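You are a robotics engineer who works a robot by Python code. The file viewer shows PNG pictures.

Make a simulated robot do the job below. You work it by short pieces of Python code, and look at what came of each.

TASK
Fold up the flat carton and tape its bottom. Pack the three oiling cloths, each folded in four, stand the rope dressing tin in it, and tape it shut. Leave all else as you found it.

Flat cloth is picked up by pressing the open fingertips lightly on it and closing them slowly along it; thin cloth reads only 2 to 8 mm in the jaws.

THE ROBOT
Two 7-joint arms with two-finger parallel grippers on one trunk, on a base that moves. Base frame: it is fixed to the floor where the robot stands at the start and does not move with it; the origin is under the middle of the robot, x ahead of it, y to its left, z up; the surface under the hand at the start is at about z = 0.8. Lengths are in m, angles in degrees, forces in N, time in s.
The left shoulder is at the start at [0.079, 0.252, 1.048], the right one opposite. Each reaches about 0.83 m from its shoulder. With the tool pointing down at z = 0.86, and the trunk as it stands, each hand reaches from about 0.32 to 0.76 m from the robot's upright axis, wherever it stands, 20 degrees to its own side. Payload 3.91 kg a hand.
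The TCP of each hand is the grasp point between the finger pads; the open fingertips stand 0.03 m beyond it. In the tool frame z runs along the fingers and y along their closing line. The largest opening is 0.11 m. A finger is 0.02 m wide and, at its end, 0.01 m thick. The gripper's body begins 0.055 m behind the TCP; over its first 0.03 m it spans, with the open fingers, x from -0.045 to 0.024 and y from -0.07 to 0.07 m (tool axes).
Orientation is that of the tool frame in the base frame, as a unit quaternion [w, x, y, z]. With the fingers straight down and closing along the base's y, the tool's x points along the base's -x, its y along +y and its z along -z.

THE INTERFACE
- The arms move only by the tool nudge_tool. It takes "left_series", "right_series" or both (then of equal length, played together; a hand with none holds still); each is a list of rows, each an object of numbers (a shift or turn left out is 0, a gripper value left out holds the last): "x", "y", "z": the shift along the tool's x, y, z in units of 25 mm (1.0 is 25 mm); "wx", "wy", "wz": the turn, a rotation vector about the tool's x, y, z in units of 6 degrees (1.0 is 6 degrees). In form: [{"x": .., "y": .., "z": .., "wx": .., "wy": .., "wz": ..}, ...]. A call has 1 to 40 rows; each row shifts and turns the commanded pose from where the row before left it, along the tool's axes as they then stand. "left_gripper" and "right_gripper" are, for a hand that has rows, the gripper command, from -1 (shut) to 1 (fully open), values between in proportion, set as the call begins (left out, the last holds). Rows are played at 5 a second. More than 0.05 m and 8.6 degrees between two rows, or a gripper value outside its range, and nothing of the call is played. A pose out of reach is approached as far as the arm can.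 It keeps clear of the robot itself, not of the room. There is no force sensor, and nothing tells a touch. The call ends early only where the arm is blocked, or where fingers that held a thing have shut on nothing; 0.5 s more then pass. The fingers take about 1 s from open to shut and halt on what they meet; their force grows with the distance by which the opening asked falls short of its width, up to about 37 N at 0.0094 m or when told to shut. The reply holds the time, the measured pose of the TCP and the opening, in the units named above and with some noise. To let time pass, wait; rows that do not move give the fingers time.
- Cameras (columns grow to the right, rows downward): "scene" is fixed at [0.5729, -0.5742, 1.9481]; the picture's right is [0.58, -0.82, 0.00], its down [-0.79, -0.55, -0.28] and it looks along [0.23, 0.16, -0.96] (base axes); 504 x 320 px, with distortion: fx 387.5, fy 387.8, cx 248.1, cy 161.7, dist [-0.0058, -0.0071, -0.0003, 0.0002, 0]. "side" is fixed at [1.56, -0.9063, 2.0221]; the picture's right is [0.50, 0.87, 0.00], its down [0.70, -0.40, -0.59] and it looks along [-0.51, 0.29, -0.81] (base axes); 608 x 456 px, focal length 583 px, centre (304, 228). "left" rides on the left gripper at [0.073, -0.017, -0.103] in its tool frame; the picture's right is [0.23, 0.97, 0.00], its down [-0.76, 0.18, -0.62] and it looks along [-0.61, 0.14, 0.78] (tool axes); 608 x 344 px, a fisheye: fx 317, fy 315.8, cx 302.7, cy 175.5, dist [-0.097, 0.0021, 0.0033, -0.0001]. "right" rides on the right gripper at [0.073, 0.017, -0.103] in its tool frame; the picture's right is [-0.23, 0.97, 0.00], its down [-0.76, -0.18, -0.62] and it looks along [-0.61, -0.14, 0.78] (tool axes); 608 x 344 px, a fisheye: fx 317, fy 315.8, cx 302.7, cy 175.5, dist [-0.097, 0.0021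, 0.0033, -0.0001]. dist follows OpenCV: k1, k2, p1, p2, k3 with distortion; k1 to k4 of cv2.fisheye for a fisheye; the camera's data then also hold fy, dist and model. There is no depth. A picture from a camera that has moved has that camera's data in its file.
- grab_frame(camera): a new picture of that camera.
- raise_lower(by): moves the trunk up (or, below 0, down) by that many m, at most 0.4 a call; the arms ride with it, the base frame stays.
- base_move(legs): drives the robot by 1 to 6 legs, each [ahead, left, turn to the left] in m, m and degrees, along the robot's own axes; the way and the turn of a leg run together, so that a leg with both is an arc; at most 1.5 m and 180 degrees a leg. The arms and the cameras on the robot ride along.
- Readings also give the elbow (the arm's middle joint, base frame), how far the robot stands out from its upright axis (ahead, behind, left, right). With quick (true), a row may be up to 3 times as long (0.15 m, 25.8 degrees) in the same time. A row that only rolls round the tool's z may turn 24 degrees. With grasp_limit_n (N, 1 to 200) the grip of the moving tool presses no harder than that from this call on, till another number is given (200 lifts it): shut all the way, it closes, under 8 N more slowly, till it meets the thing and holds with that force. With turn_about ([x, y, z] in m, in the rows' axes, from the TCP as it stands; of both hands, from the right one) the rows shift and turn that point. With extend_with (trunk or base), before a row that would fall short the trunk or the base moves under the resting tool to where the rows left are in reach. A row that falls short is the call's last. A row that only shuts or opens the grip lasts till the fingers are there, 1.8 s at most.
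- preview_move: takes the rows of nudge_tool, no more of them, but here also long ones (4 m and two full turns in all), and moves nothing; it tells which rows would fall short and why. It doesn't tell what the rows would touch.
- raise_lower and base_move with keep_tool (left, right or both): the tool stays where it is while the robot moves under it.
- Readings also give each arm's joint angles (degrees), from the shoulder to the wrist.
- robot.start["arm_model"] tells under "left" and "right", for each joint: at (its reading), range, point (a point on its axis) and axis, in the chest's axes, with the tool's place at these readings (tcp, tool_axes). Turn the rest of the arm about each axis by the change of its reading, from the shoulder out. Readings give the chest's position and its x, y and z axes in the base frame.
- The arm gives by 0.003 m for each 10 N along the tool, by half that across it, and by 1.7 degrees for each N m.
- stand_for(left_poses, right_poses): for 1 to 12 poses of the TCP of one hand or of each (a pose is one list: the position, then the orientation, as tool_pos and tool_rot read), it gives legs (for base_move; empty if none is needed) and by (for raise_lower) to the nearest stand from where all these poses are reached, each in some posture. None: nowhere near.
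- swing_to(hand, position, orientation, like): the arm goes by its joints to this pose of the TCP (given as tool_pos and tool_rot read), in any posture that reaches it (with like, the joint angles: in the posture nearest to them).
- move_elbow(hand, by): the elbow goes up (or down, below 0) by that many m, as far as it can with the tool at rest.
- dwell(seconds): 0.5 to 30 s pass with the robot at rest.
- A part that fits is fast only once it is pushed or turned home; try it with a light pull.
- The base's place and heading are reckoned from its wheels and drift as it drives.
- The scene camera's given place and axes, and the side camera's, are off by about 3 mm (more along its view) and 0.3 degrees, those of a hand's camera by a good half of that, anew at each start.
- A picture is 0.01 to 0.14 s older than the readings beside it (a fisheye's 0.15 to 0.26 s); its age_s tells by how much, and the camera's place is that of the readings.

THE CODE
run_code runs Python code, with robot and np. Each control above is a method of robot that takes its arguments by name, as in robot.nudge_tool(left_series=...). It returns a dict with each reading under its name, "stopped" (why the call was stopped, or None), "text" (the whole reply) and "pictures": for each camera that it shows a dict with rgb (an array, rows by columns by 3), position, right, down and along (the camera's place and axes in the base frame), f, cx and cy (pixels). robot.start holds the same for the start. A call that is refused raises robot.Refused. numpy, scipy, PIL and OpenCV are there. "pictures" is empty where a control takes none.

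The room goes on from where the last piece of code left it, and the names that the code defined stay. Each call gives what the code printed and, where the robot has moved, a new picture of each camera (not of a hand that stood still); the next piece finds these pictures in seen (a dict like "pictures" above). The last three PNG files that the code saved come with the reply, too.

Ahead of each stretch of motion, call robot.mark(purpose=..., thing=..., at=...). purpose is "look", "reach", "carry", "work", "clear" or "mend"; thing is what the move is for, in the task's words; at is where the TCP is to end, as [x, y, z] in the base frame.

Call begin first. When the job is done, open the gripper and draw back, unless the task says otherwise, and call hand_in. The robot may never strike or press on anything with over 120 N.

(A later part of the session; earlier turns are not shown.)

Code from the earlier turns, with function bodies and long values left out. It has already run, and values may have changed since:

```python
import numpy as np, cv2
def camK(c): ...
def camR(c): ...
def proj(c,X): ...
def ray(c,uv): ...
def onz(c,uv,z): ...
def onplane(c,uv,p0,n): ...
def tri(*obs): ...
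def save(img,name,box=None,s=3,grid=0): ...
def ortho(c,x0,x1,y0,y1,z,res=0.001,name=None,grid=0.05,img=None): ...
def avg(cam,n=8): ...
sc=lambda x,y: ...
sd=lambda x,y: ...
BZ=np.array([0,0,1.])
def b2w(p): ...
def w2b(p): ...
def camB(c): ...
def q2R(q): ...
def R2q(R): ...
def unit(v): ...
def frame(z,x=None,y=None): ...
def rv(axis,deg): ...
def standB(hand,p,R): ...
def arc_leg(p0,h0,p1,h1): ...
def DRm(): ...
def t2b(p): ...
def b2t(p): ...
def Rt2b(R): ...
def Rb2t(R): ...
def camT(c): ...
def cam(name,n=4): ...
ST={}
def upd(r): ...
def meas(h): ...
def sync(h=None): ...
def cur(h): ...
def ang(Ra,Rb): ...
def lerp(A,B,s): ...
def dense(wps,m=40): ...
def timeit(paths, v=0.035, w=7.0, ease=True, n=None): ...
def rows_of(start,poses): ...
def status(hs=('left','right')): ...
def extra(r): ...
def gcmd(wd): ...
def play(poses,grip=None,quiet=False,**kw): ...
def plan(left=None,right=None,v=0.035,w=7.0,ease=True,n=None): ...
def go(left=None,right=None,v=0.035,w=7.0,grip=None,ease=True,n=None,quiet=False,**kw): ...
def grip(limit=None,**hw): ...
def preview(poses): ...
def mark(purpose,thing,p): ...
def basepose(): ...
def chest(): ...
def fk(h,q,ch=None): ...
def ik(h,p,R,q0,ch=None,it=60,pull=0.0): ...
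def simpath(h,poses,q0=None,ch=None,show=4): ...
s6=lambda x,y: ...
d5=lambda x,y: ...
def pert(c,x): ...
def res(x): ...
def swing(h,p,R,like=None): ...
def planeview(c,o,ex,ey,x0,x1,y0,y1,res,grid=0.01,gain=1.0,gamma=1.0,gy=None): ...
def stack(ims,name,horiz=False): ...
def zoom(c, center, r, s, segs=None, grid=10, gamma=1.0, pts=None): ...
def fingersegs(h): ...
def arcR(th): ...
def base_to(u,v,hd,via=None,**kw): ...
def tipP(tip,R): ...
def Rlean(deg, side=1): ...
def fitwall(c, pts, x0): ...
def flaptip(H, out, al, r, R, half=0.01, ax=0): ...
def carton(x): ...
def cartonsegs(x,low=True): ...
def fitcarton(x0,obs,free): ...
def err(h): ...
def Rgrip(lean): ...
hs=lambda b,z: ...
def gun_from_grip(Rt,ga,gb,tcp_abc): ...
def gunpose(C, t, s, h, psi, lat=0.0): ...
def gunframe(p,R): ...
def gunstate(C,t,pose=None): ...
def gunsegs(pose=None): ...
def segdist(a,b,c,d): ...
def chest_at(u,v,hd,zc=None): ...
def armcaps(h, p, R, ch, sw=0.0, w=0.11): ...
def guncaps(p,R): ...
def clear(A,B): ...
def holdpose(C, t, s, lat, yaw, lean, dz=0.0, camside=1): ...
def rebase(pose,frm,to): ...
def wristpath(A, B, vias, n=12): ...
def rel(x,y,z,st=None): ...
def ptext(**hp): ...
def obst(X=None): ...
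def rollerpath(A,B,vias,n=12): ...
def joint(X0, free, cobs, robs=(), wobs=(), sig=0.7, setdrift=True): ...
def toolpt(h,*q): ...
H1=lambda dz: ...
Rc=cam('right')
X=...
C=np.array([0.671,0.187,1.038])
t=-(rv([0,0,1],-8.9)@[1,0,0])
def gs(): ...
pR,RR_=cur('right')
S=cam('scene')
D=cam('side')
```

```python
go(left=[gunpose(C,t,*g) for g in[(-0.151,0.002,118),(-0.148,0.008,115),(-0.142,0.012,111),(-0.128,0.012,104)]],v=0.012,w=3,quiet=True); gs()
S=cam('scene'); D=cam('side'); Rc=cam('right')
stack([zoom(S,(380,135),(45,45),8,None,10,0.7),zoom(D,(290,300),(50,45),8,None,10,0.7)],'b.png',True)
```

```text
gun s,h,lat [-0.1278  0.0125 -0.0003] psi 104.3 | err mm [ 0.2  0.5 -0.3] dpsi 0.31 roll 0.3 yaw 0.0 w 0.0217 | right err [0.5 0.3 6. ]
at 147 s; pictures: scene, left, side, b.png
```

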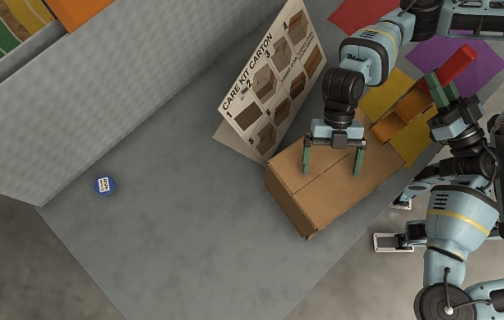

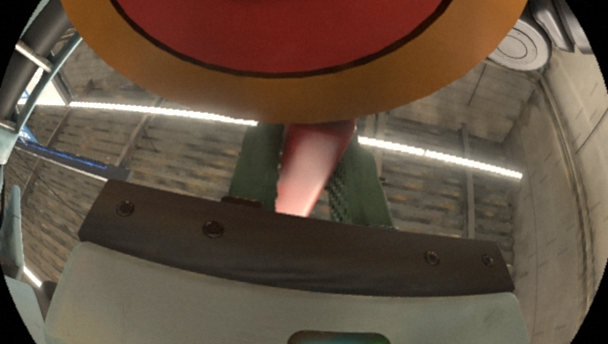

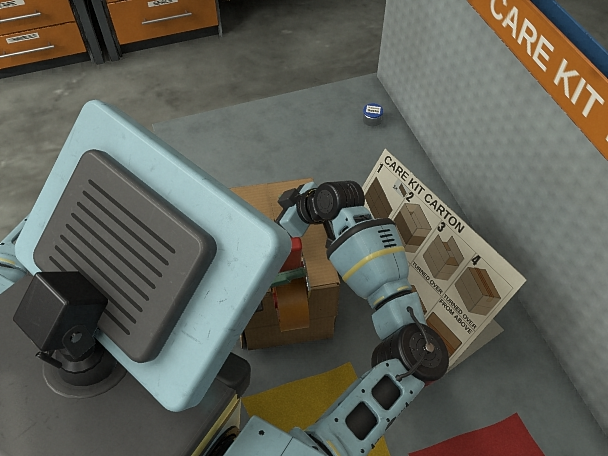

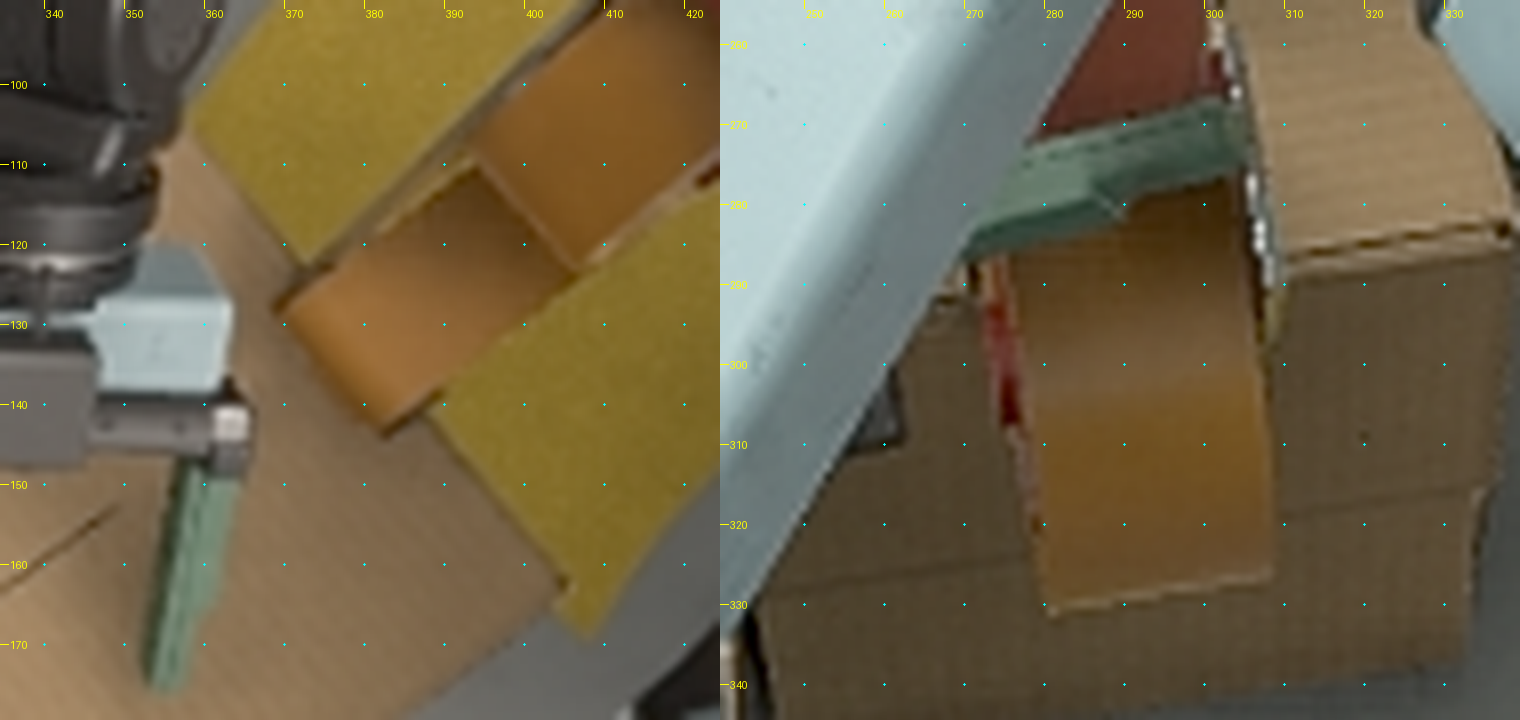

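```python
go(left=[gunpose(C,t,-0.128,0.007,103)],v=0.003,quiet=True); gs()
```

```text
gun s,h,lat [-0.1257  0.0121  0.0003] psi 104.2 | err mm [2.3 5.1 0.3] dpsi 1.21 roll 0.4 yaw -0.0 w 0.0217 | right err [0.7 0.1 6. ]
at 148 s; pictures: scene, side
```

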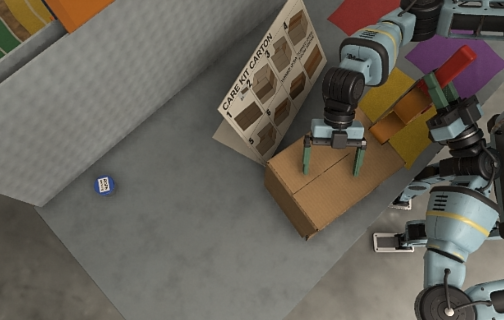

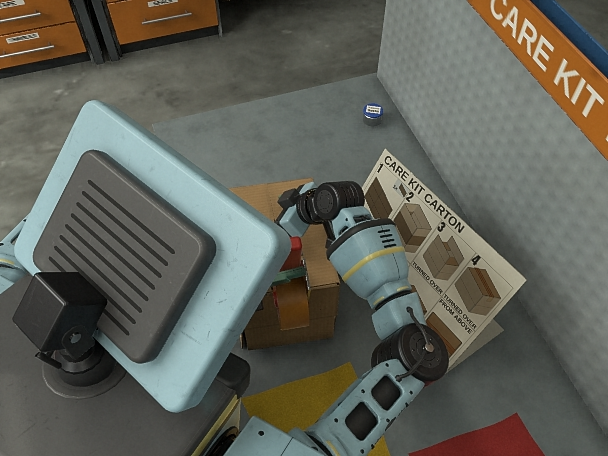

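```python
H2=lambda dz,s=0.02:holdpose(C,t,s,0.068,0,45,dz)
pR,RR_=cur('right'); cvec=np.cross(t,BZ)
pa=plan(left=[gunpose(C,t,-0.127,0.007,100),gunpose(C,t,-0.125,0.007,94),gunpose(C,t,-0.123,0.007,88),gunpose(C,t,-0.122,0.007,86)],
        right=[(pR+[0,0,0.028],RR_),lerp((pR+[0,0,0.035],RR_),H2(0.03),0.6),H2(0.025),H2(-0.006)],v=0.02,w=6)
txt=ptext(**pa); print(txt); ch=chest(); m=[]
for i in range(len(pa['left'])):
    P_=pa['left'][i]; A,_,_=armcaps('right',*pa['right'][i],ch,-15); B,d,_=armcaps('left',*P_,ch,-20,0.022)
    m.append((clear(A,B+guncaps(*P_)),clear(obst(),A),d))
print(np.array(m).min(0))
if 'every row' in txt:
    mark('reach','carton',H2(0)[0]); play(pa); gs()
    S=cam('scene'); D=cam('side'); Rc=cam('right')
    stack([zoom(S,(370,140),(45,45),8,None,10,0.7),zoom(D,(290,295),(50,45),8,None,10,0.7)],'b.png',True)
    zoom(Rc,(304,125),(300,125),2.5,None,20,0.7).save('a.png')
```

```text
right hand would fall short: row 9 (row 9: the arm is stretched; short by 0.011 m and 4.0 degrees; the last pose is in reach with the trunk moved by -0.05 m; with extend_with the robot looks for a place from which the rows are in reach)
[-0.0012  0.0953  0.3105]
at 148 s; pictures: scene, side
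```

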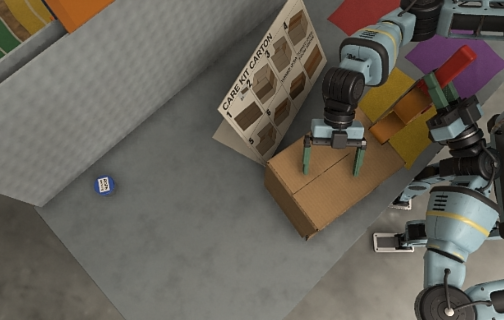

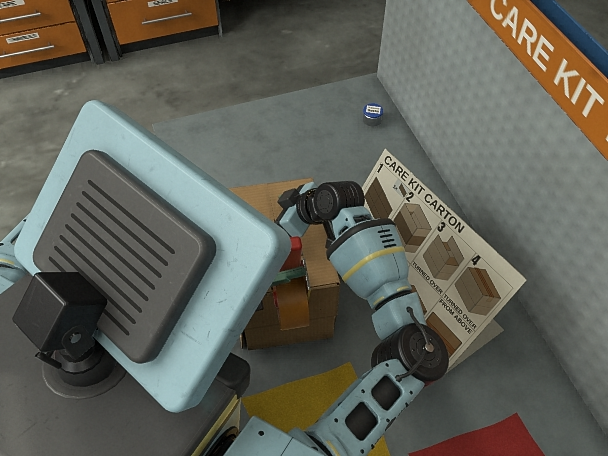

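```python
H2=lambda dz,s=-0.015:holdpose(C,t,s,0.068,0,38,dz)
pa=plan(left=[gunpose(C,t,-0.128,0.007,103),gunpose(C,t,-0.128,0.007,102),gunpose(C,t,-0.125,0.007,94),gunpose(C,t,-0.122,0.007,86)],
        right=[(pR+[0,0,0.025]+0.01*cvec,RR_),lerp((pR+[0,0,0.035]+0.03*cvec,RR_),H2(0.03),0.6),H2(0.025),H2(-0.006)],v=0.02,w=6)
txt=ptext(**pa); print(txt); m=[]
for i in range(len(pa['left'])):
    P_=pa['left'][i]; A,_,_=armcaps('right',*pa['right'][i],ch,-15); B,d,_=armcaps('left',*P_,ch,-20,0.022)
    m.append(clear(A,B+guncaps(*P_)))
print(np.array(m))
A,_,_=armcaps('right',*H2(0),ch,-15)
print([round(clear(A,guncaps(*gunpose(C,t,s,0.012,p_))+armcaps('left',*gunpose(C,t,s,0.012,p_),ch,-20,0.022)[0]),3) for s,p_ in[(-0.1,80),(-0.05,75),(0,70),(0.05,65),(0.1,55)]])
if 'every row' in txt and min(m)>0.005:
    mark('reach','carton',H2(0)[0]); play(pa); gs()
    S=cam('scene'); D=cam('side'); Rc=cam('right')
    stack([zoom(S,(370,140),(45,45),8,None,10,0.7),zoom(D,(290,295),(50,45),8,None,10,0.7)],'b.png',True)
    zoom(Rc,(304,125),(300,125),2.5,None,20,0.7).save('a.png')
```

```text
every row is in reach
[0.0156 0.0259 0.0361 0.0444 0.0516 0.0567 0.052  0.0504 0.0511 0.0447 0.041 ]
[np.float64(0.033), np.float64(0.033), np.float64(0.032), np.float64(0.028), np.float64(0.051)]
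left p [0.8072 0.1539 1.2474] z [0.129 0.928 0.351] x [ 0.101  0.34  -0.935] err mm [ 1.1 -1.8  4.8] deg 1.3 w 0.0217 q [84.1, 28.1, -84.1, 132.0, -33.7, -52.6, 98.0] elb [ 0.53 -0.19  1.14]
right p [0.7003 0.2687 1.0704] z [-0.104 -0.612 -0.784] x [ 0.117  0.775 -0.621] err mm [ 1.1 -1.4  8.6] deg 0.7 w 0.1094 q [92.6, 8.3, -65.8, 42.8, 105.2, -101.3, -93.1] elb [1.   0.26 1.19]
gun s,h,lat [-0.1195  0.0123  0.0003] psi 87.1 | err mm [2.5 5.3 0.3] dpsi 1.13 roll 0.6 yaw -0.1 w 0.0217 | right err [ 1.1 -1.4  8.6]
at 150 s; pictures: scene, right, left, side, b.png, a.png
```

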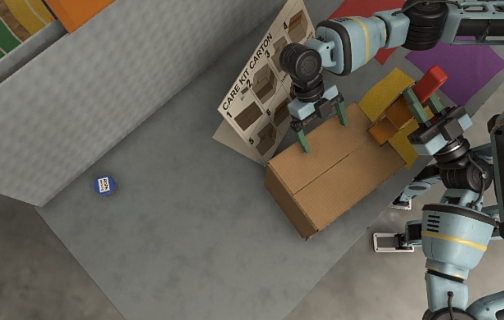

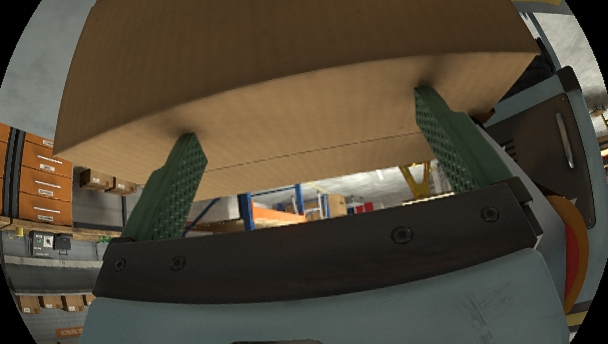

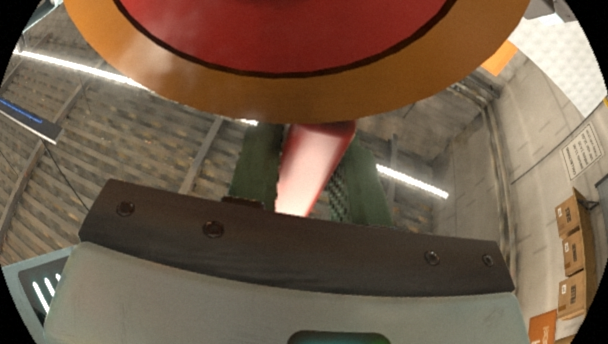

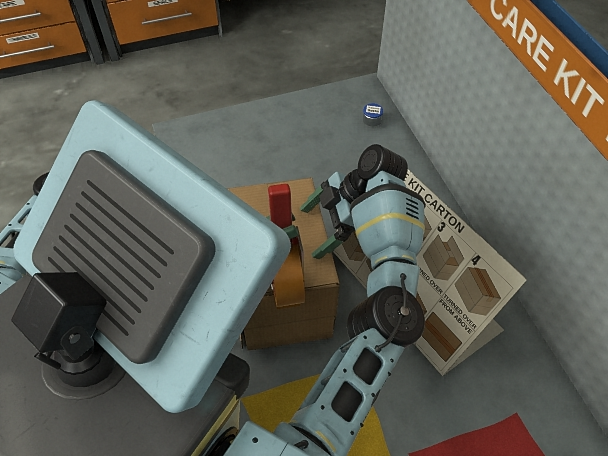

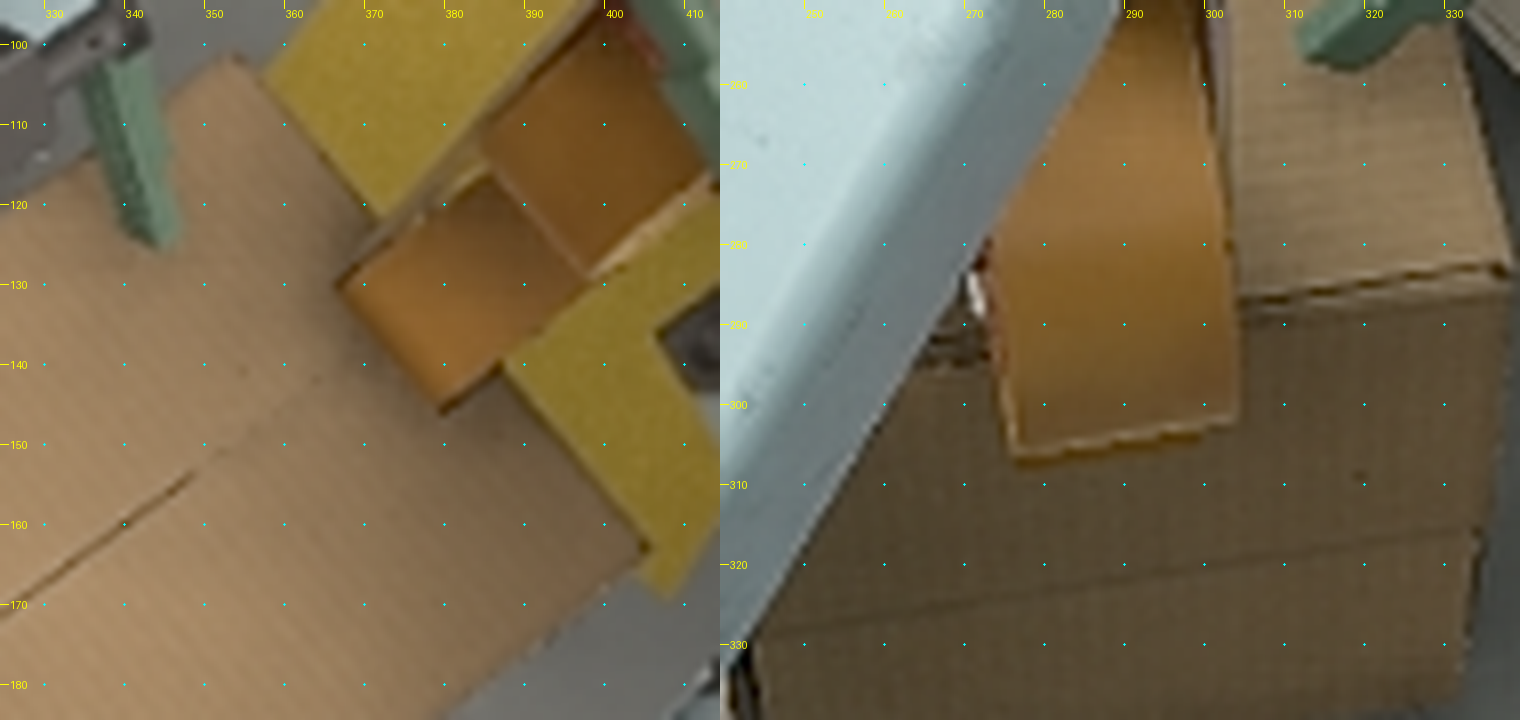

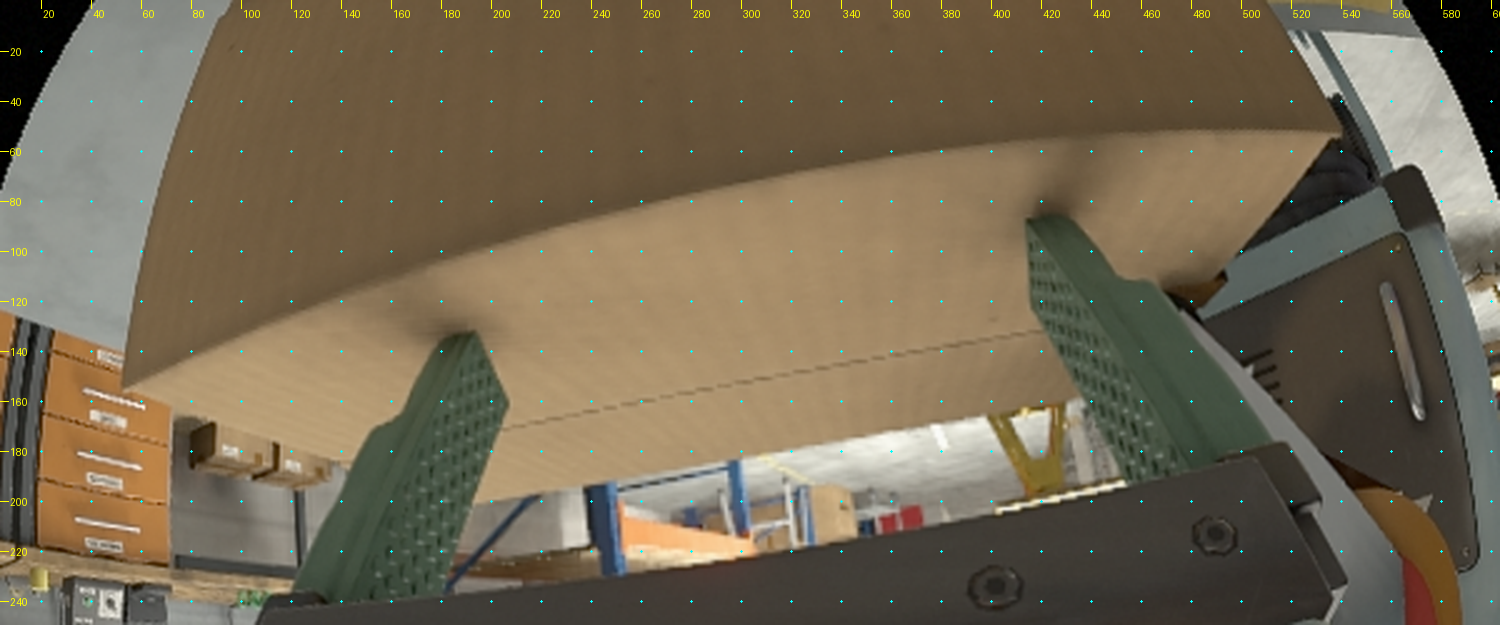

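```python
pR,RR_=cur('right')
top=[gunpose(C,t,s,0.007,p_) for s,p_ in[(-0.06,80),(0.0,73),(0.06,65),(0.125,55)]]
endw=[gunpose(C,t,*g) for g in[(0.142,0.007,40),(0.148,0.003,25),(0.150,-0.005,10),(0.150,-0.055,0),(0.154,-0.055,25),(0.154,-0.055,50)]]
txt=ptext(left=plan(left=top+endw,v=0.03,w=6)['left']); print(txt)
mark('work','tape on carton bottom',top[-1][0])
go(left=top,right=[(pR+[0,0,0.0015],RR_)],v=0.014,w=3); gs()
S=cam('scene'); D=cam('side'); Rc=cam('right')
stack([zoom(S,(335,165),(85,75),5,None,10,0.7),zoom(D,(285,250),(60,80),4.7,None,10,0.7)],'b.png',True)
zoom(Rc,(304,125),(300,125),2.5,gunsegs(),20,0.7).save('a.png')
```

```text
every row is in reach
left p [0.4595 0.2078 1.2275] z [-0.052  0.957  0.286] x [ 0.601  0.259 -0.756] err mm [ 0.3 -2.3  4.7] deg 1.2 w 0.0217 q [68.2, 37.1, -46.9, 87.5, -41.0, 2.1, 140.5] elb [ 0.52 -0.27  1.1 ]
right p [0.7001 0.2694 1.0703] z [-0.104 -0.612 -0.784] x [ 0.117  0.775 -0.621] err mm [ 0.9 -0.7  7. ] deg 0.7 w 0.1094 q [92.6, 8.4, -65.8, 42.9, 105.1, -101.3, -93.1] elb [1.   0.26 1.19]
gun s,h,lat [ 0.1211  0.0135 -0.0007] psi 54.0 | err mm [-3.9  6.5 -0.7] dpsi -1.04 roll 0.6 yaw -0.1 w 0.0217 | right err [ 0.9 -0.7  7. ]
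at 156 s; pictures: scene, left, side, b.png, a.png
```

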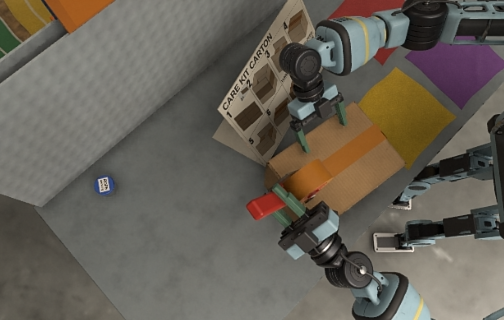

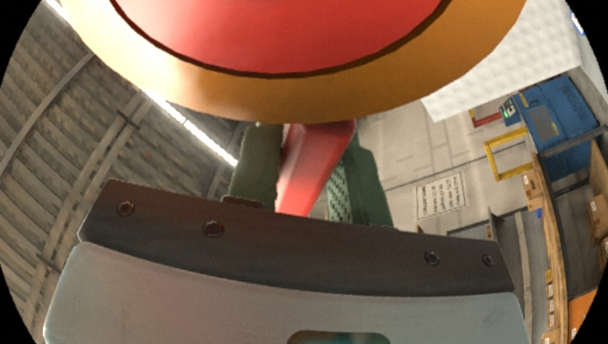

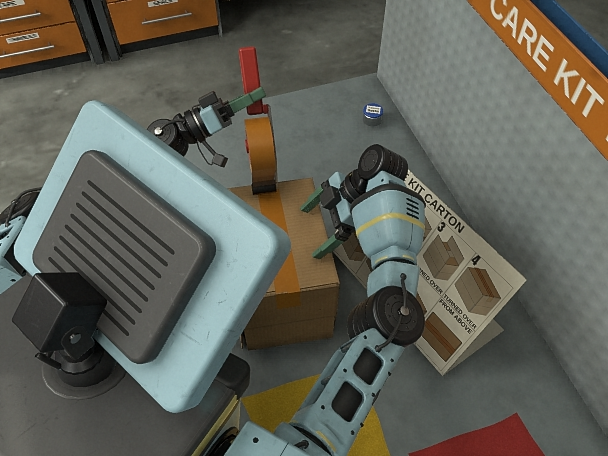

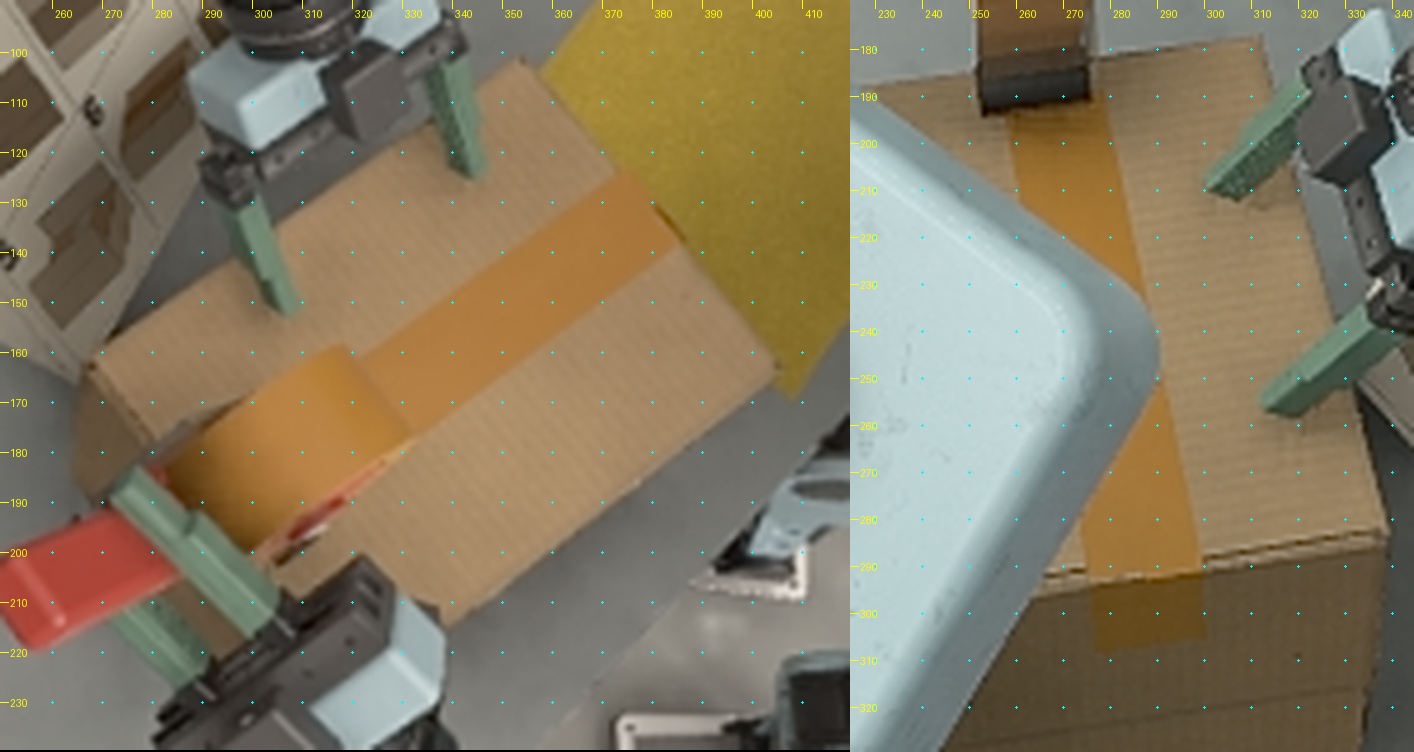

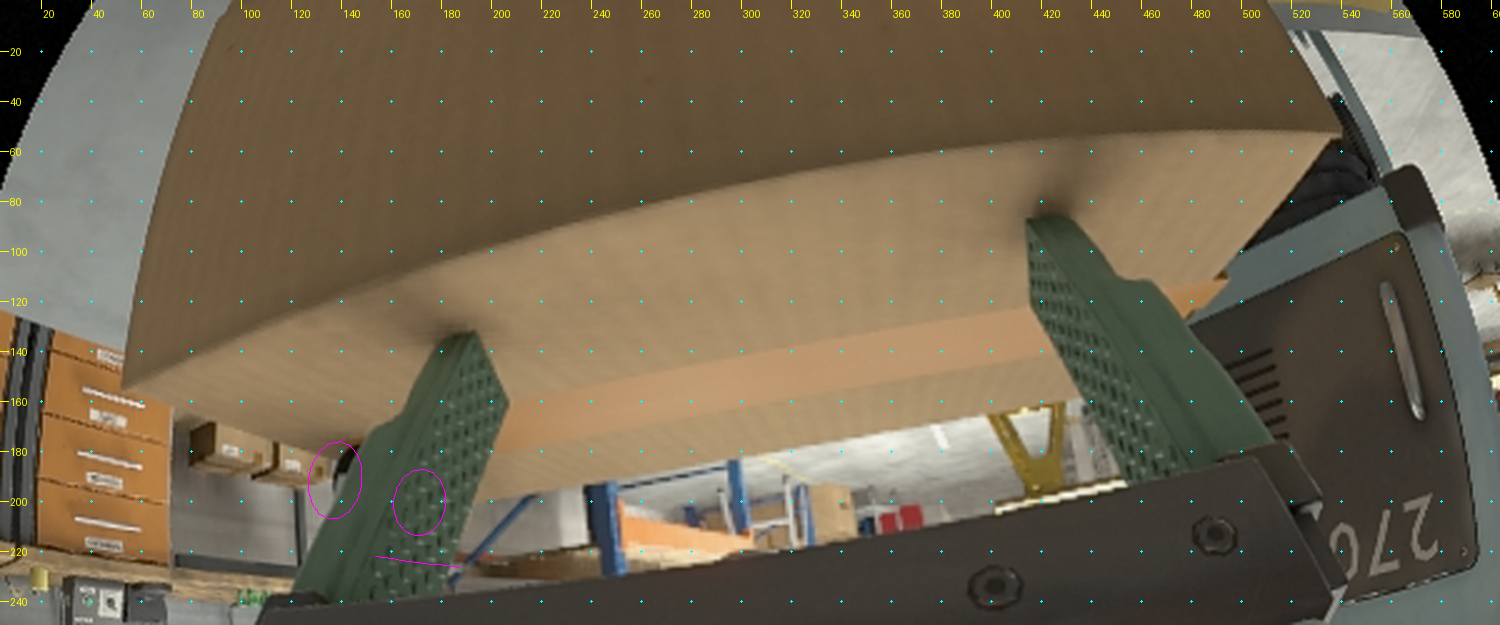

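```python
go(left=[gunpose(C,t,*g) for g in[(0.140,0.007,44),(0.148,0.005,32),(0.153,0.0,20),(0.154,-0.008,10),(0.154,-0.016,5)]],v=0.016,w=4,quiet=True); gs()
S=cam('scene'); D=cam('side'); Rc=cam('right')
stack([zoom(S,(285,195),(50,45),8,None,10,0.7),zoom(Rc,(130,170),(80,80),4.5,gunsegs(),10,0.7)],'b.png',True)
```

```text
gun s,h,lat [ 0.1565 -0.0037 -0.0021] psi 2.7 | err mm [ 2.5 12.3 -2.1] dpsi -2.28 roll 0.2 yaw 0.2 w 0.0224 | right err [ 1.  -0.4  7. ]
at 160 s; pictures: scene, left, side, b.png
```

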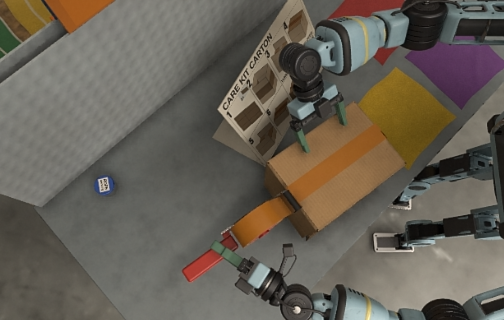

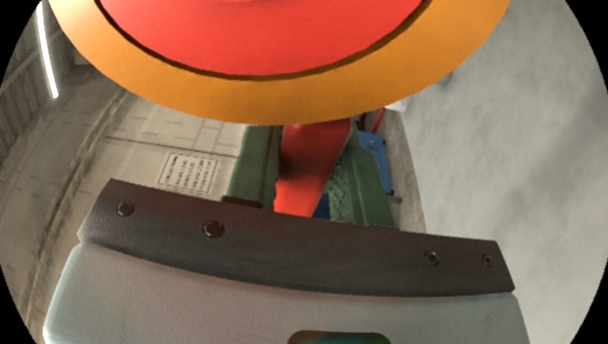

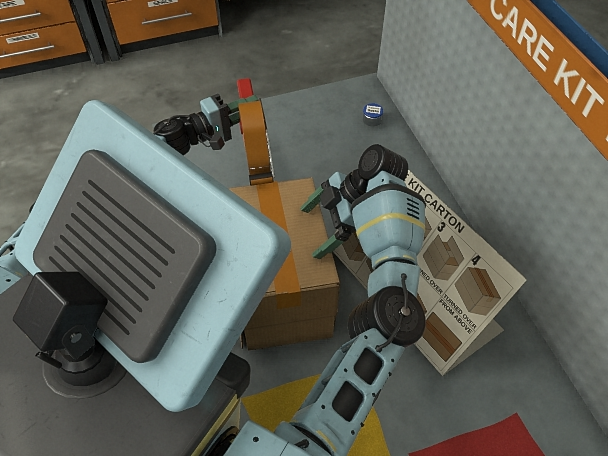

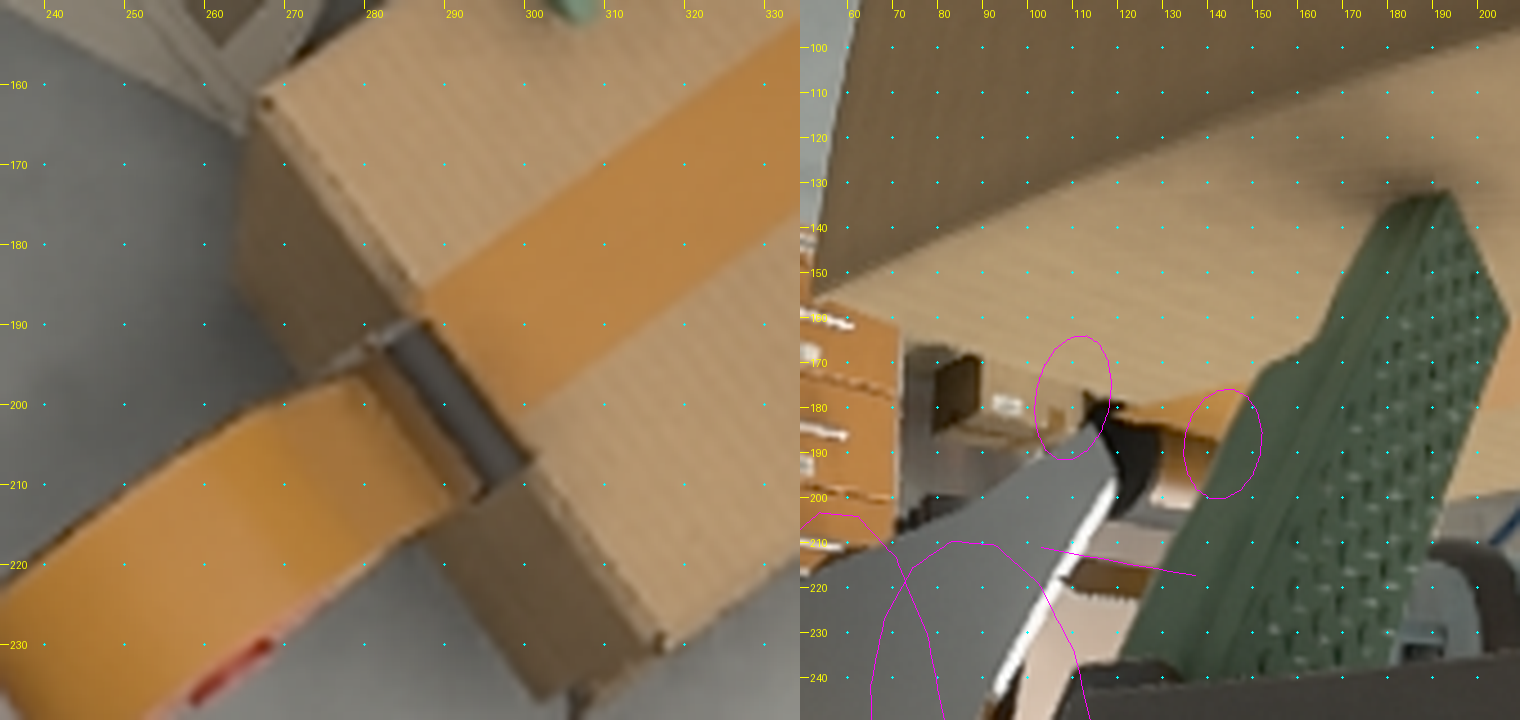

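```python
go(left=[gunpose(C,t,*g) for g in[(0.158,-0.008,4),(0.162,-0.008,2),(0.162,-0.018,0)]],v=0.005,w=4,quiet=True); gs()
S=cam('scene'); D=cam('side'); Rc=cam('right')
stack([zoom(S,(285,195),(50,45),8,None,10,0.7),zoom(Rc,(130,170),(80,80),4.5,gunsegs(),10,0.7)],'b.png',True)
```

```text
gun s,h,lat [ 0.1624 -0.0191  0.0001] psi 0.3 | err mm [ 0.4 -1.1  0.1] dpsi 0.28 roll 0.1 yaw 0.1 w 0.0217 | right err [ 0.9 -0.2  7. ]
at 162 s; pictures: scene, left, side, b.png
```

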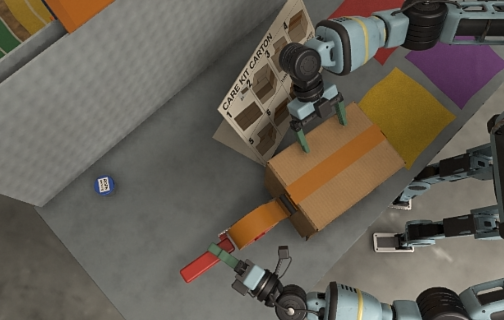

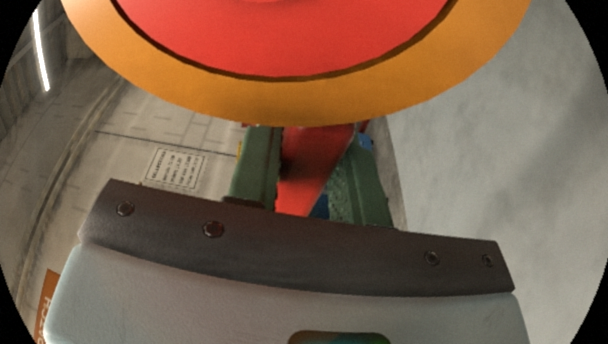

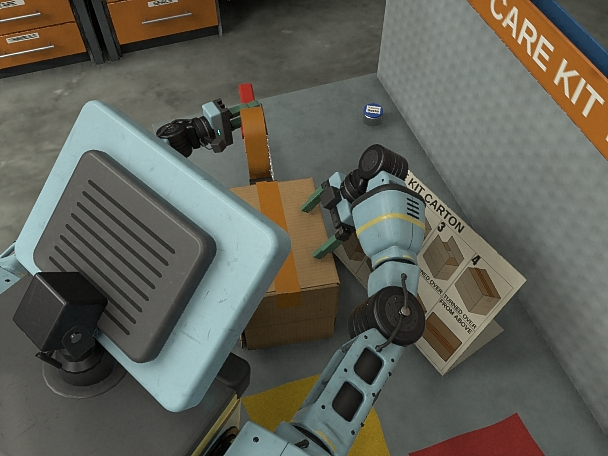

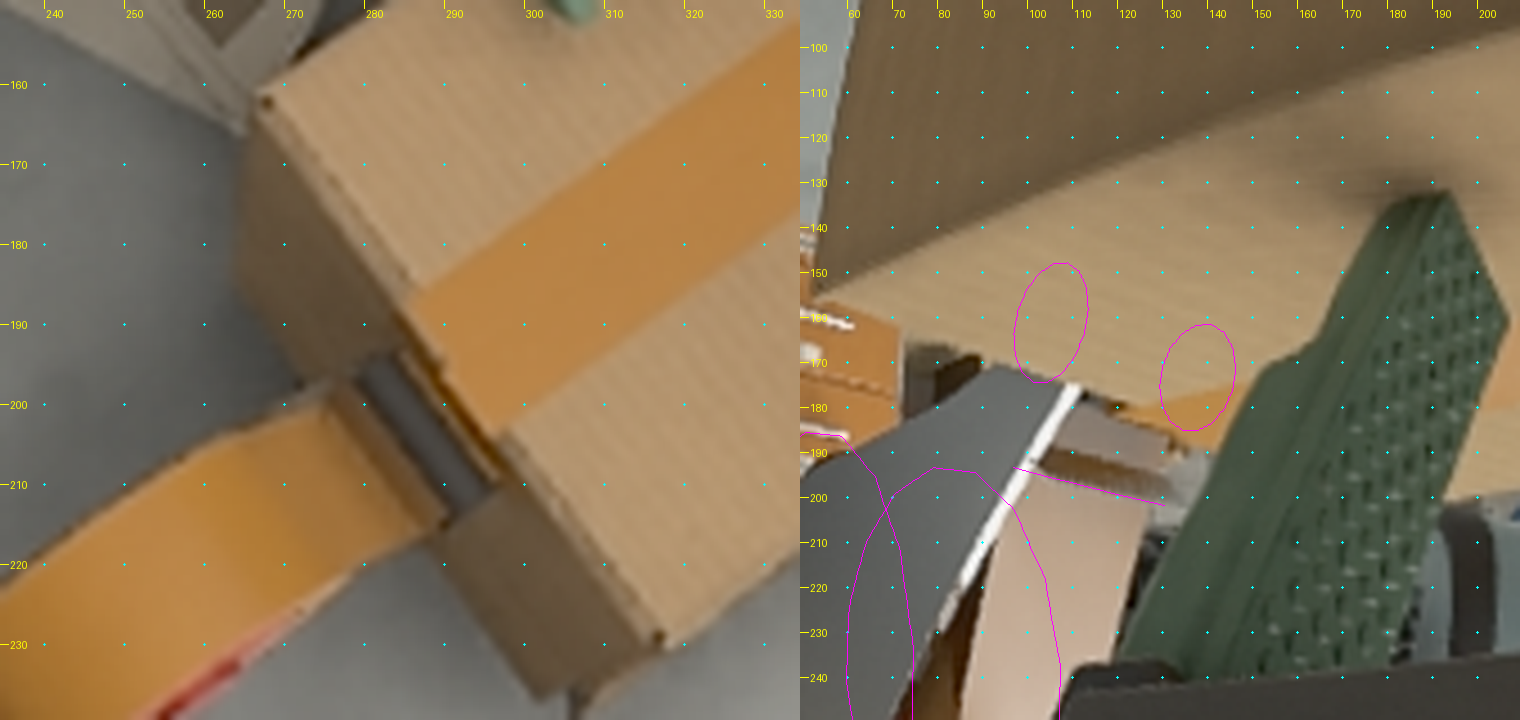

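```python
go(left=[gunpose(C,t,0.155,-0.016,0)],v=0.003,quiet=True); gs()
```

```text
gun s,h,lat [ 0.1603 -0.0182 -0.0001] psi 0.5 | err mm [ 5.3 -2.2 -0.1] dpsi 0.54 roll 0.1 yaw 0.7 w 0.0217 | right err [ 1.  -0.2  7. ]
at 163 s; pictures: scene, side
```

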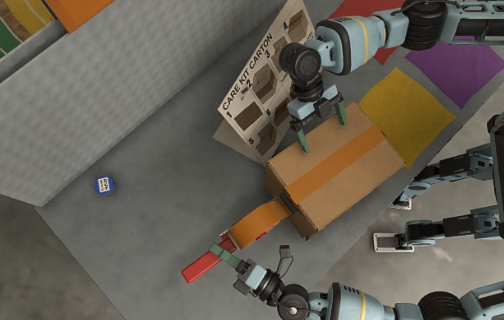

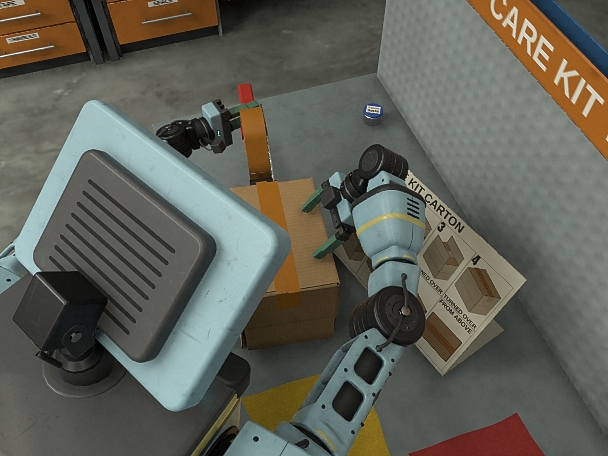

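```python
go(left=[gunpose(C,t,0.156,-0.052,0)],v=0.008,quiet=True); gs()
S1=cam('scene')
mark('work','cut the tape',gunpose(C,t,0.159,-0.052,38)[0])
go(left=[gunpose(C,t,0.157,-0.052,12),gunpose(C,t,0.158,-0.052,25),gunpose(C,t,0.159,-0.052,38)],v=0.02,w=4,quiet=True); gs()
S=cam('scene'); D=cam('side'); Rc=cam('right')
stack([zoom(S1,(280,200),(35,45),7,None,10,0.7),zoom(S,(280,200),(35,45),7,None,10,0.7),zoom(Rc,(120,170),(60,80),4,gunsegs(),10,0.7)],'b.png',True)
```

```text
gun s,h,lat [ 0.159  -0.0532 -0.0012] psi 0.3 | err mm [ 3.  -1.2 -1.2] dpsi 0.26 roll 0.0 yaw 0.3 w 0.0217 | right err [ 1.3 -0.1  7. ]
gun s,h,lat [ 0.1594 -0.0525  0.0003] psi 37.9 | err mm [ 0.4 -0.5  0.3] dpsi -0.09 roll 0.1 yaw -0.0 w 0.0217 | right err [ 1.3 -0.2  7. ]
at 167 s; pictures: scene, left, side, b.png
```

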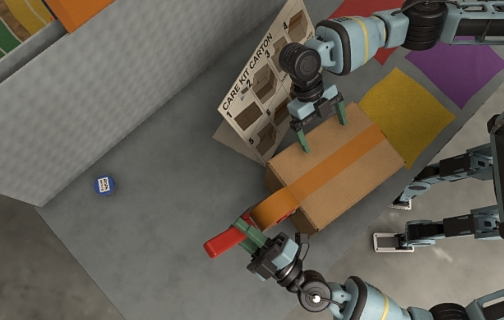

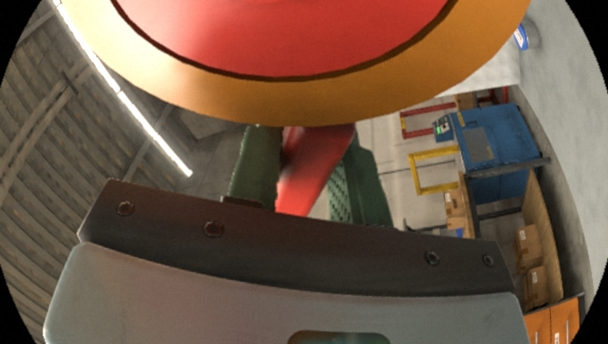

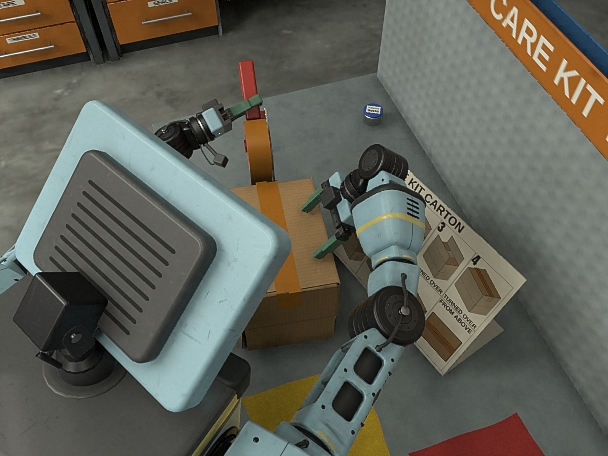

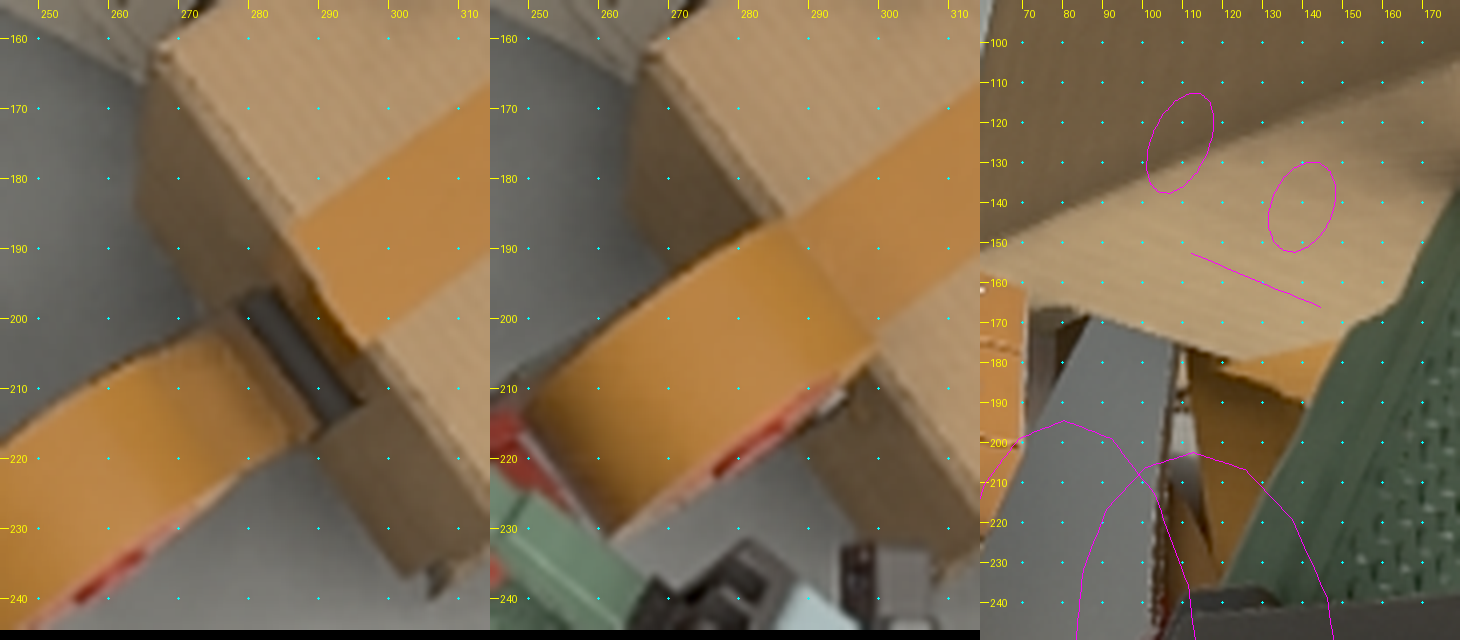

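```python
go(left=[gunpose(C,t,0.160,-0.060,45),gunpose(C,t,0.160,-0.064,52)],v=0.012,w=3,quiet=True); gs()
S=cam('scene'); D=cam('side'); Rc=cam('right')
stack([zoom(S,(280,200),(35,45),7,None,10,0.7),zoom(D,(262,170),(30,45),7,None,10,0.7),zoom(Rc,(120,170),(60,80),4,None,10,0.7)],'b.png',True)
```

```text
gun s,h,lat [ 0.1599 -0.0637  0.0002] psi 51.8 | err mm [-0.1  0.3  0.2] dpsi -0.18 roll 0.2 yaw 0.2 w 0.0217 | right err [ 1.3 -0.2  7. ]
at 169 s; pictures: scene, left, side, b.png
```

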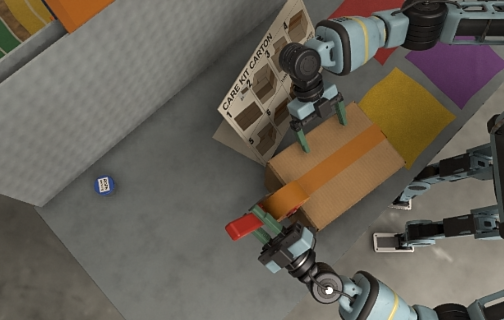

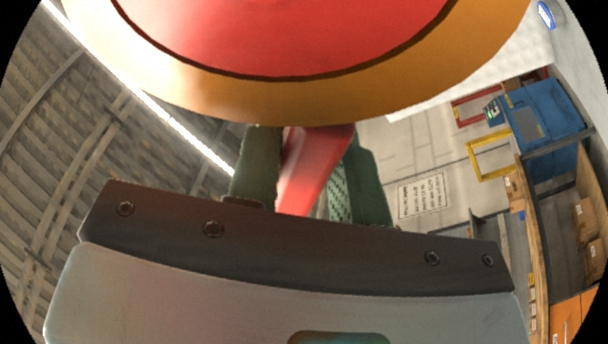

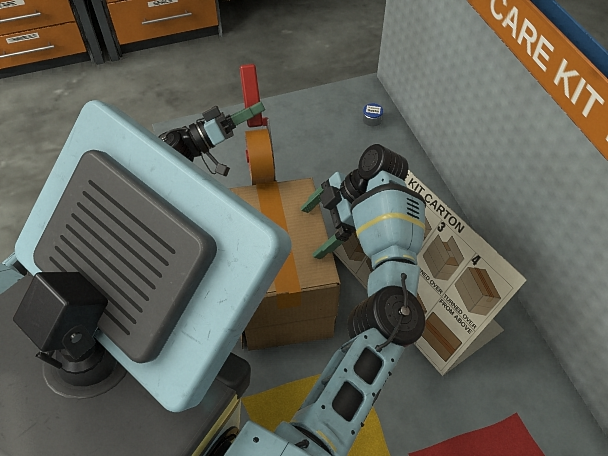

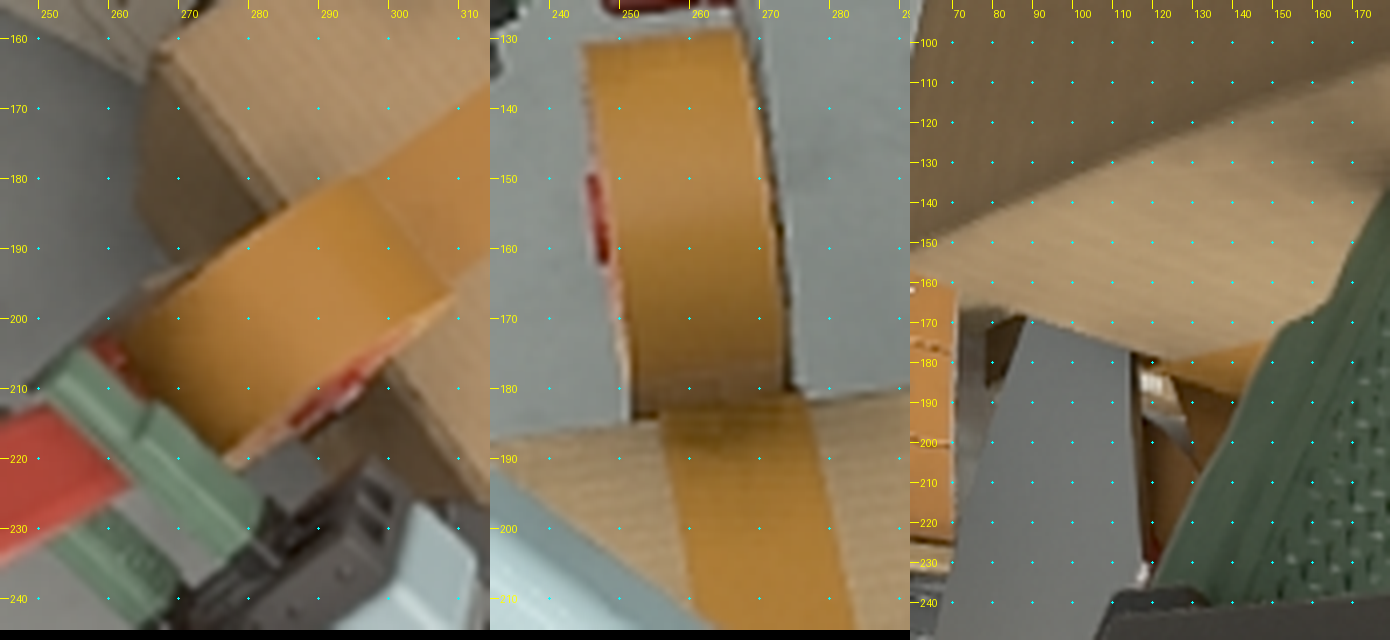

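```python
go(left=[gunpose(C,t,0.155,-0.064,53)],v=0.003,w=3,quiet=True); gs()
```

```text
gun s,h,lat [ 0.1619 -0.0636  0.0006] psi 54.1 | err mm [6.9 0.4 0.6] dpsi 1.07 roll 0.4 yaw 0.4 w 0.0217 | right err [ 1.2 -0.3  7. ]
at 170 s; pictures: scene, left, side
```

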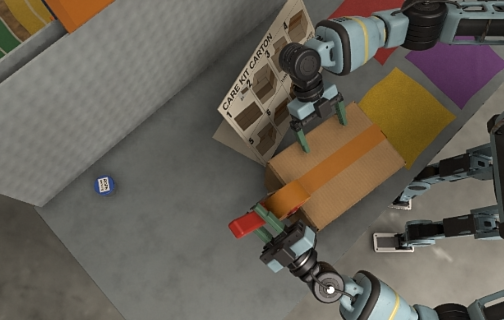

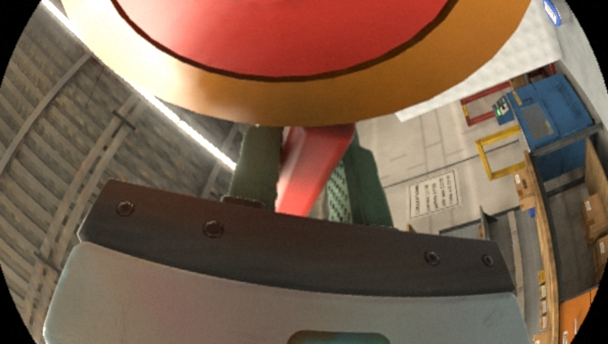

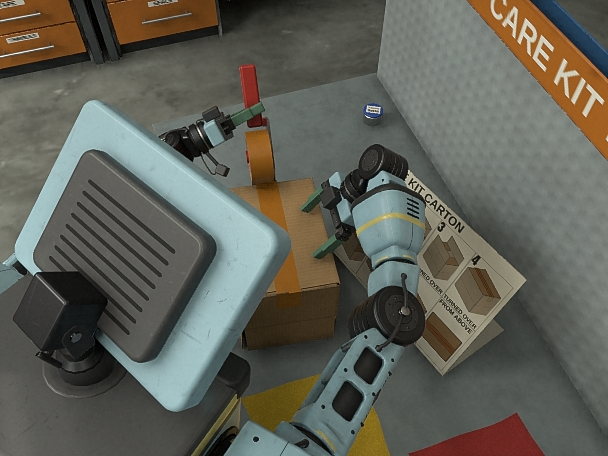

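```python
mark('clear','tape gun',gunpose(C,t,0.185,-0.062,5)[0])
go(left=[gunpose(C,t,0.168,-0.066,50),gunpose(C,t,0.18,-0.064,28),gunpose(C,t,0.185,-0.062,3)],v=0.025,w=6,quiet=True); gs()
S=cam('scene',8); D=cam('side'); Rc=cam('right')
stack([zoom(S,(275,205),(35,35),12,None,10,0.6),zoom(Rc,(100,160),(60,80),5,None,10,0.7)],'b.png',True)
```

```text
NOTE None ['left hand out of reach, approached as far as the arm can: row 9 (row 9: the arm is stretched; short by 0.018 m and 5.0 degrees)']
left p [0.3081 0.2323 1.0397] z [-0.187  0.98   0.066] x [ 0.964  0.196 -0.178] err mm [13.2 -3.5 23.5] deg 8.0 w 0.0217 q [78.9, 13.8, -39.6, 11.7, -22.9, 40.7, 141.9] elb [ 0.57 -0.14  1.13]
gun s,h,lat [ 0.1788 -0.065  -0.0013] psi 11.0 | err mm [0. 0. 0.] dpsi 0.00 roll 0.1 yaw 0.0 w 0.0217 | right err [ 1.3 -0.4  7. ]
at 173 s; pictures: scene, left, side, b.png
```

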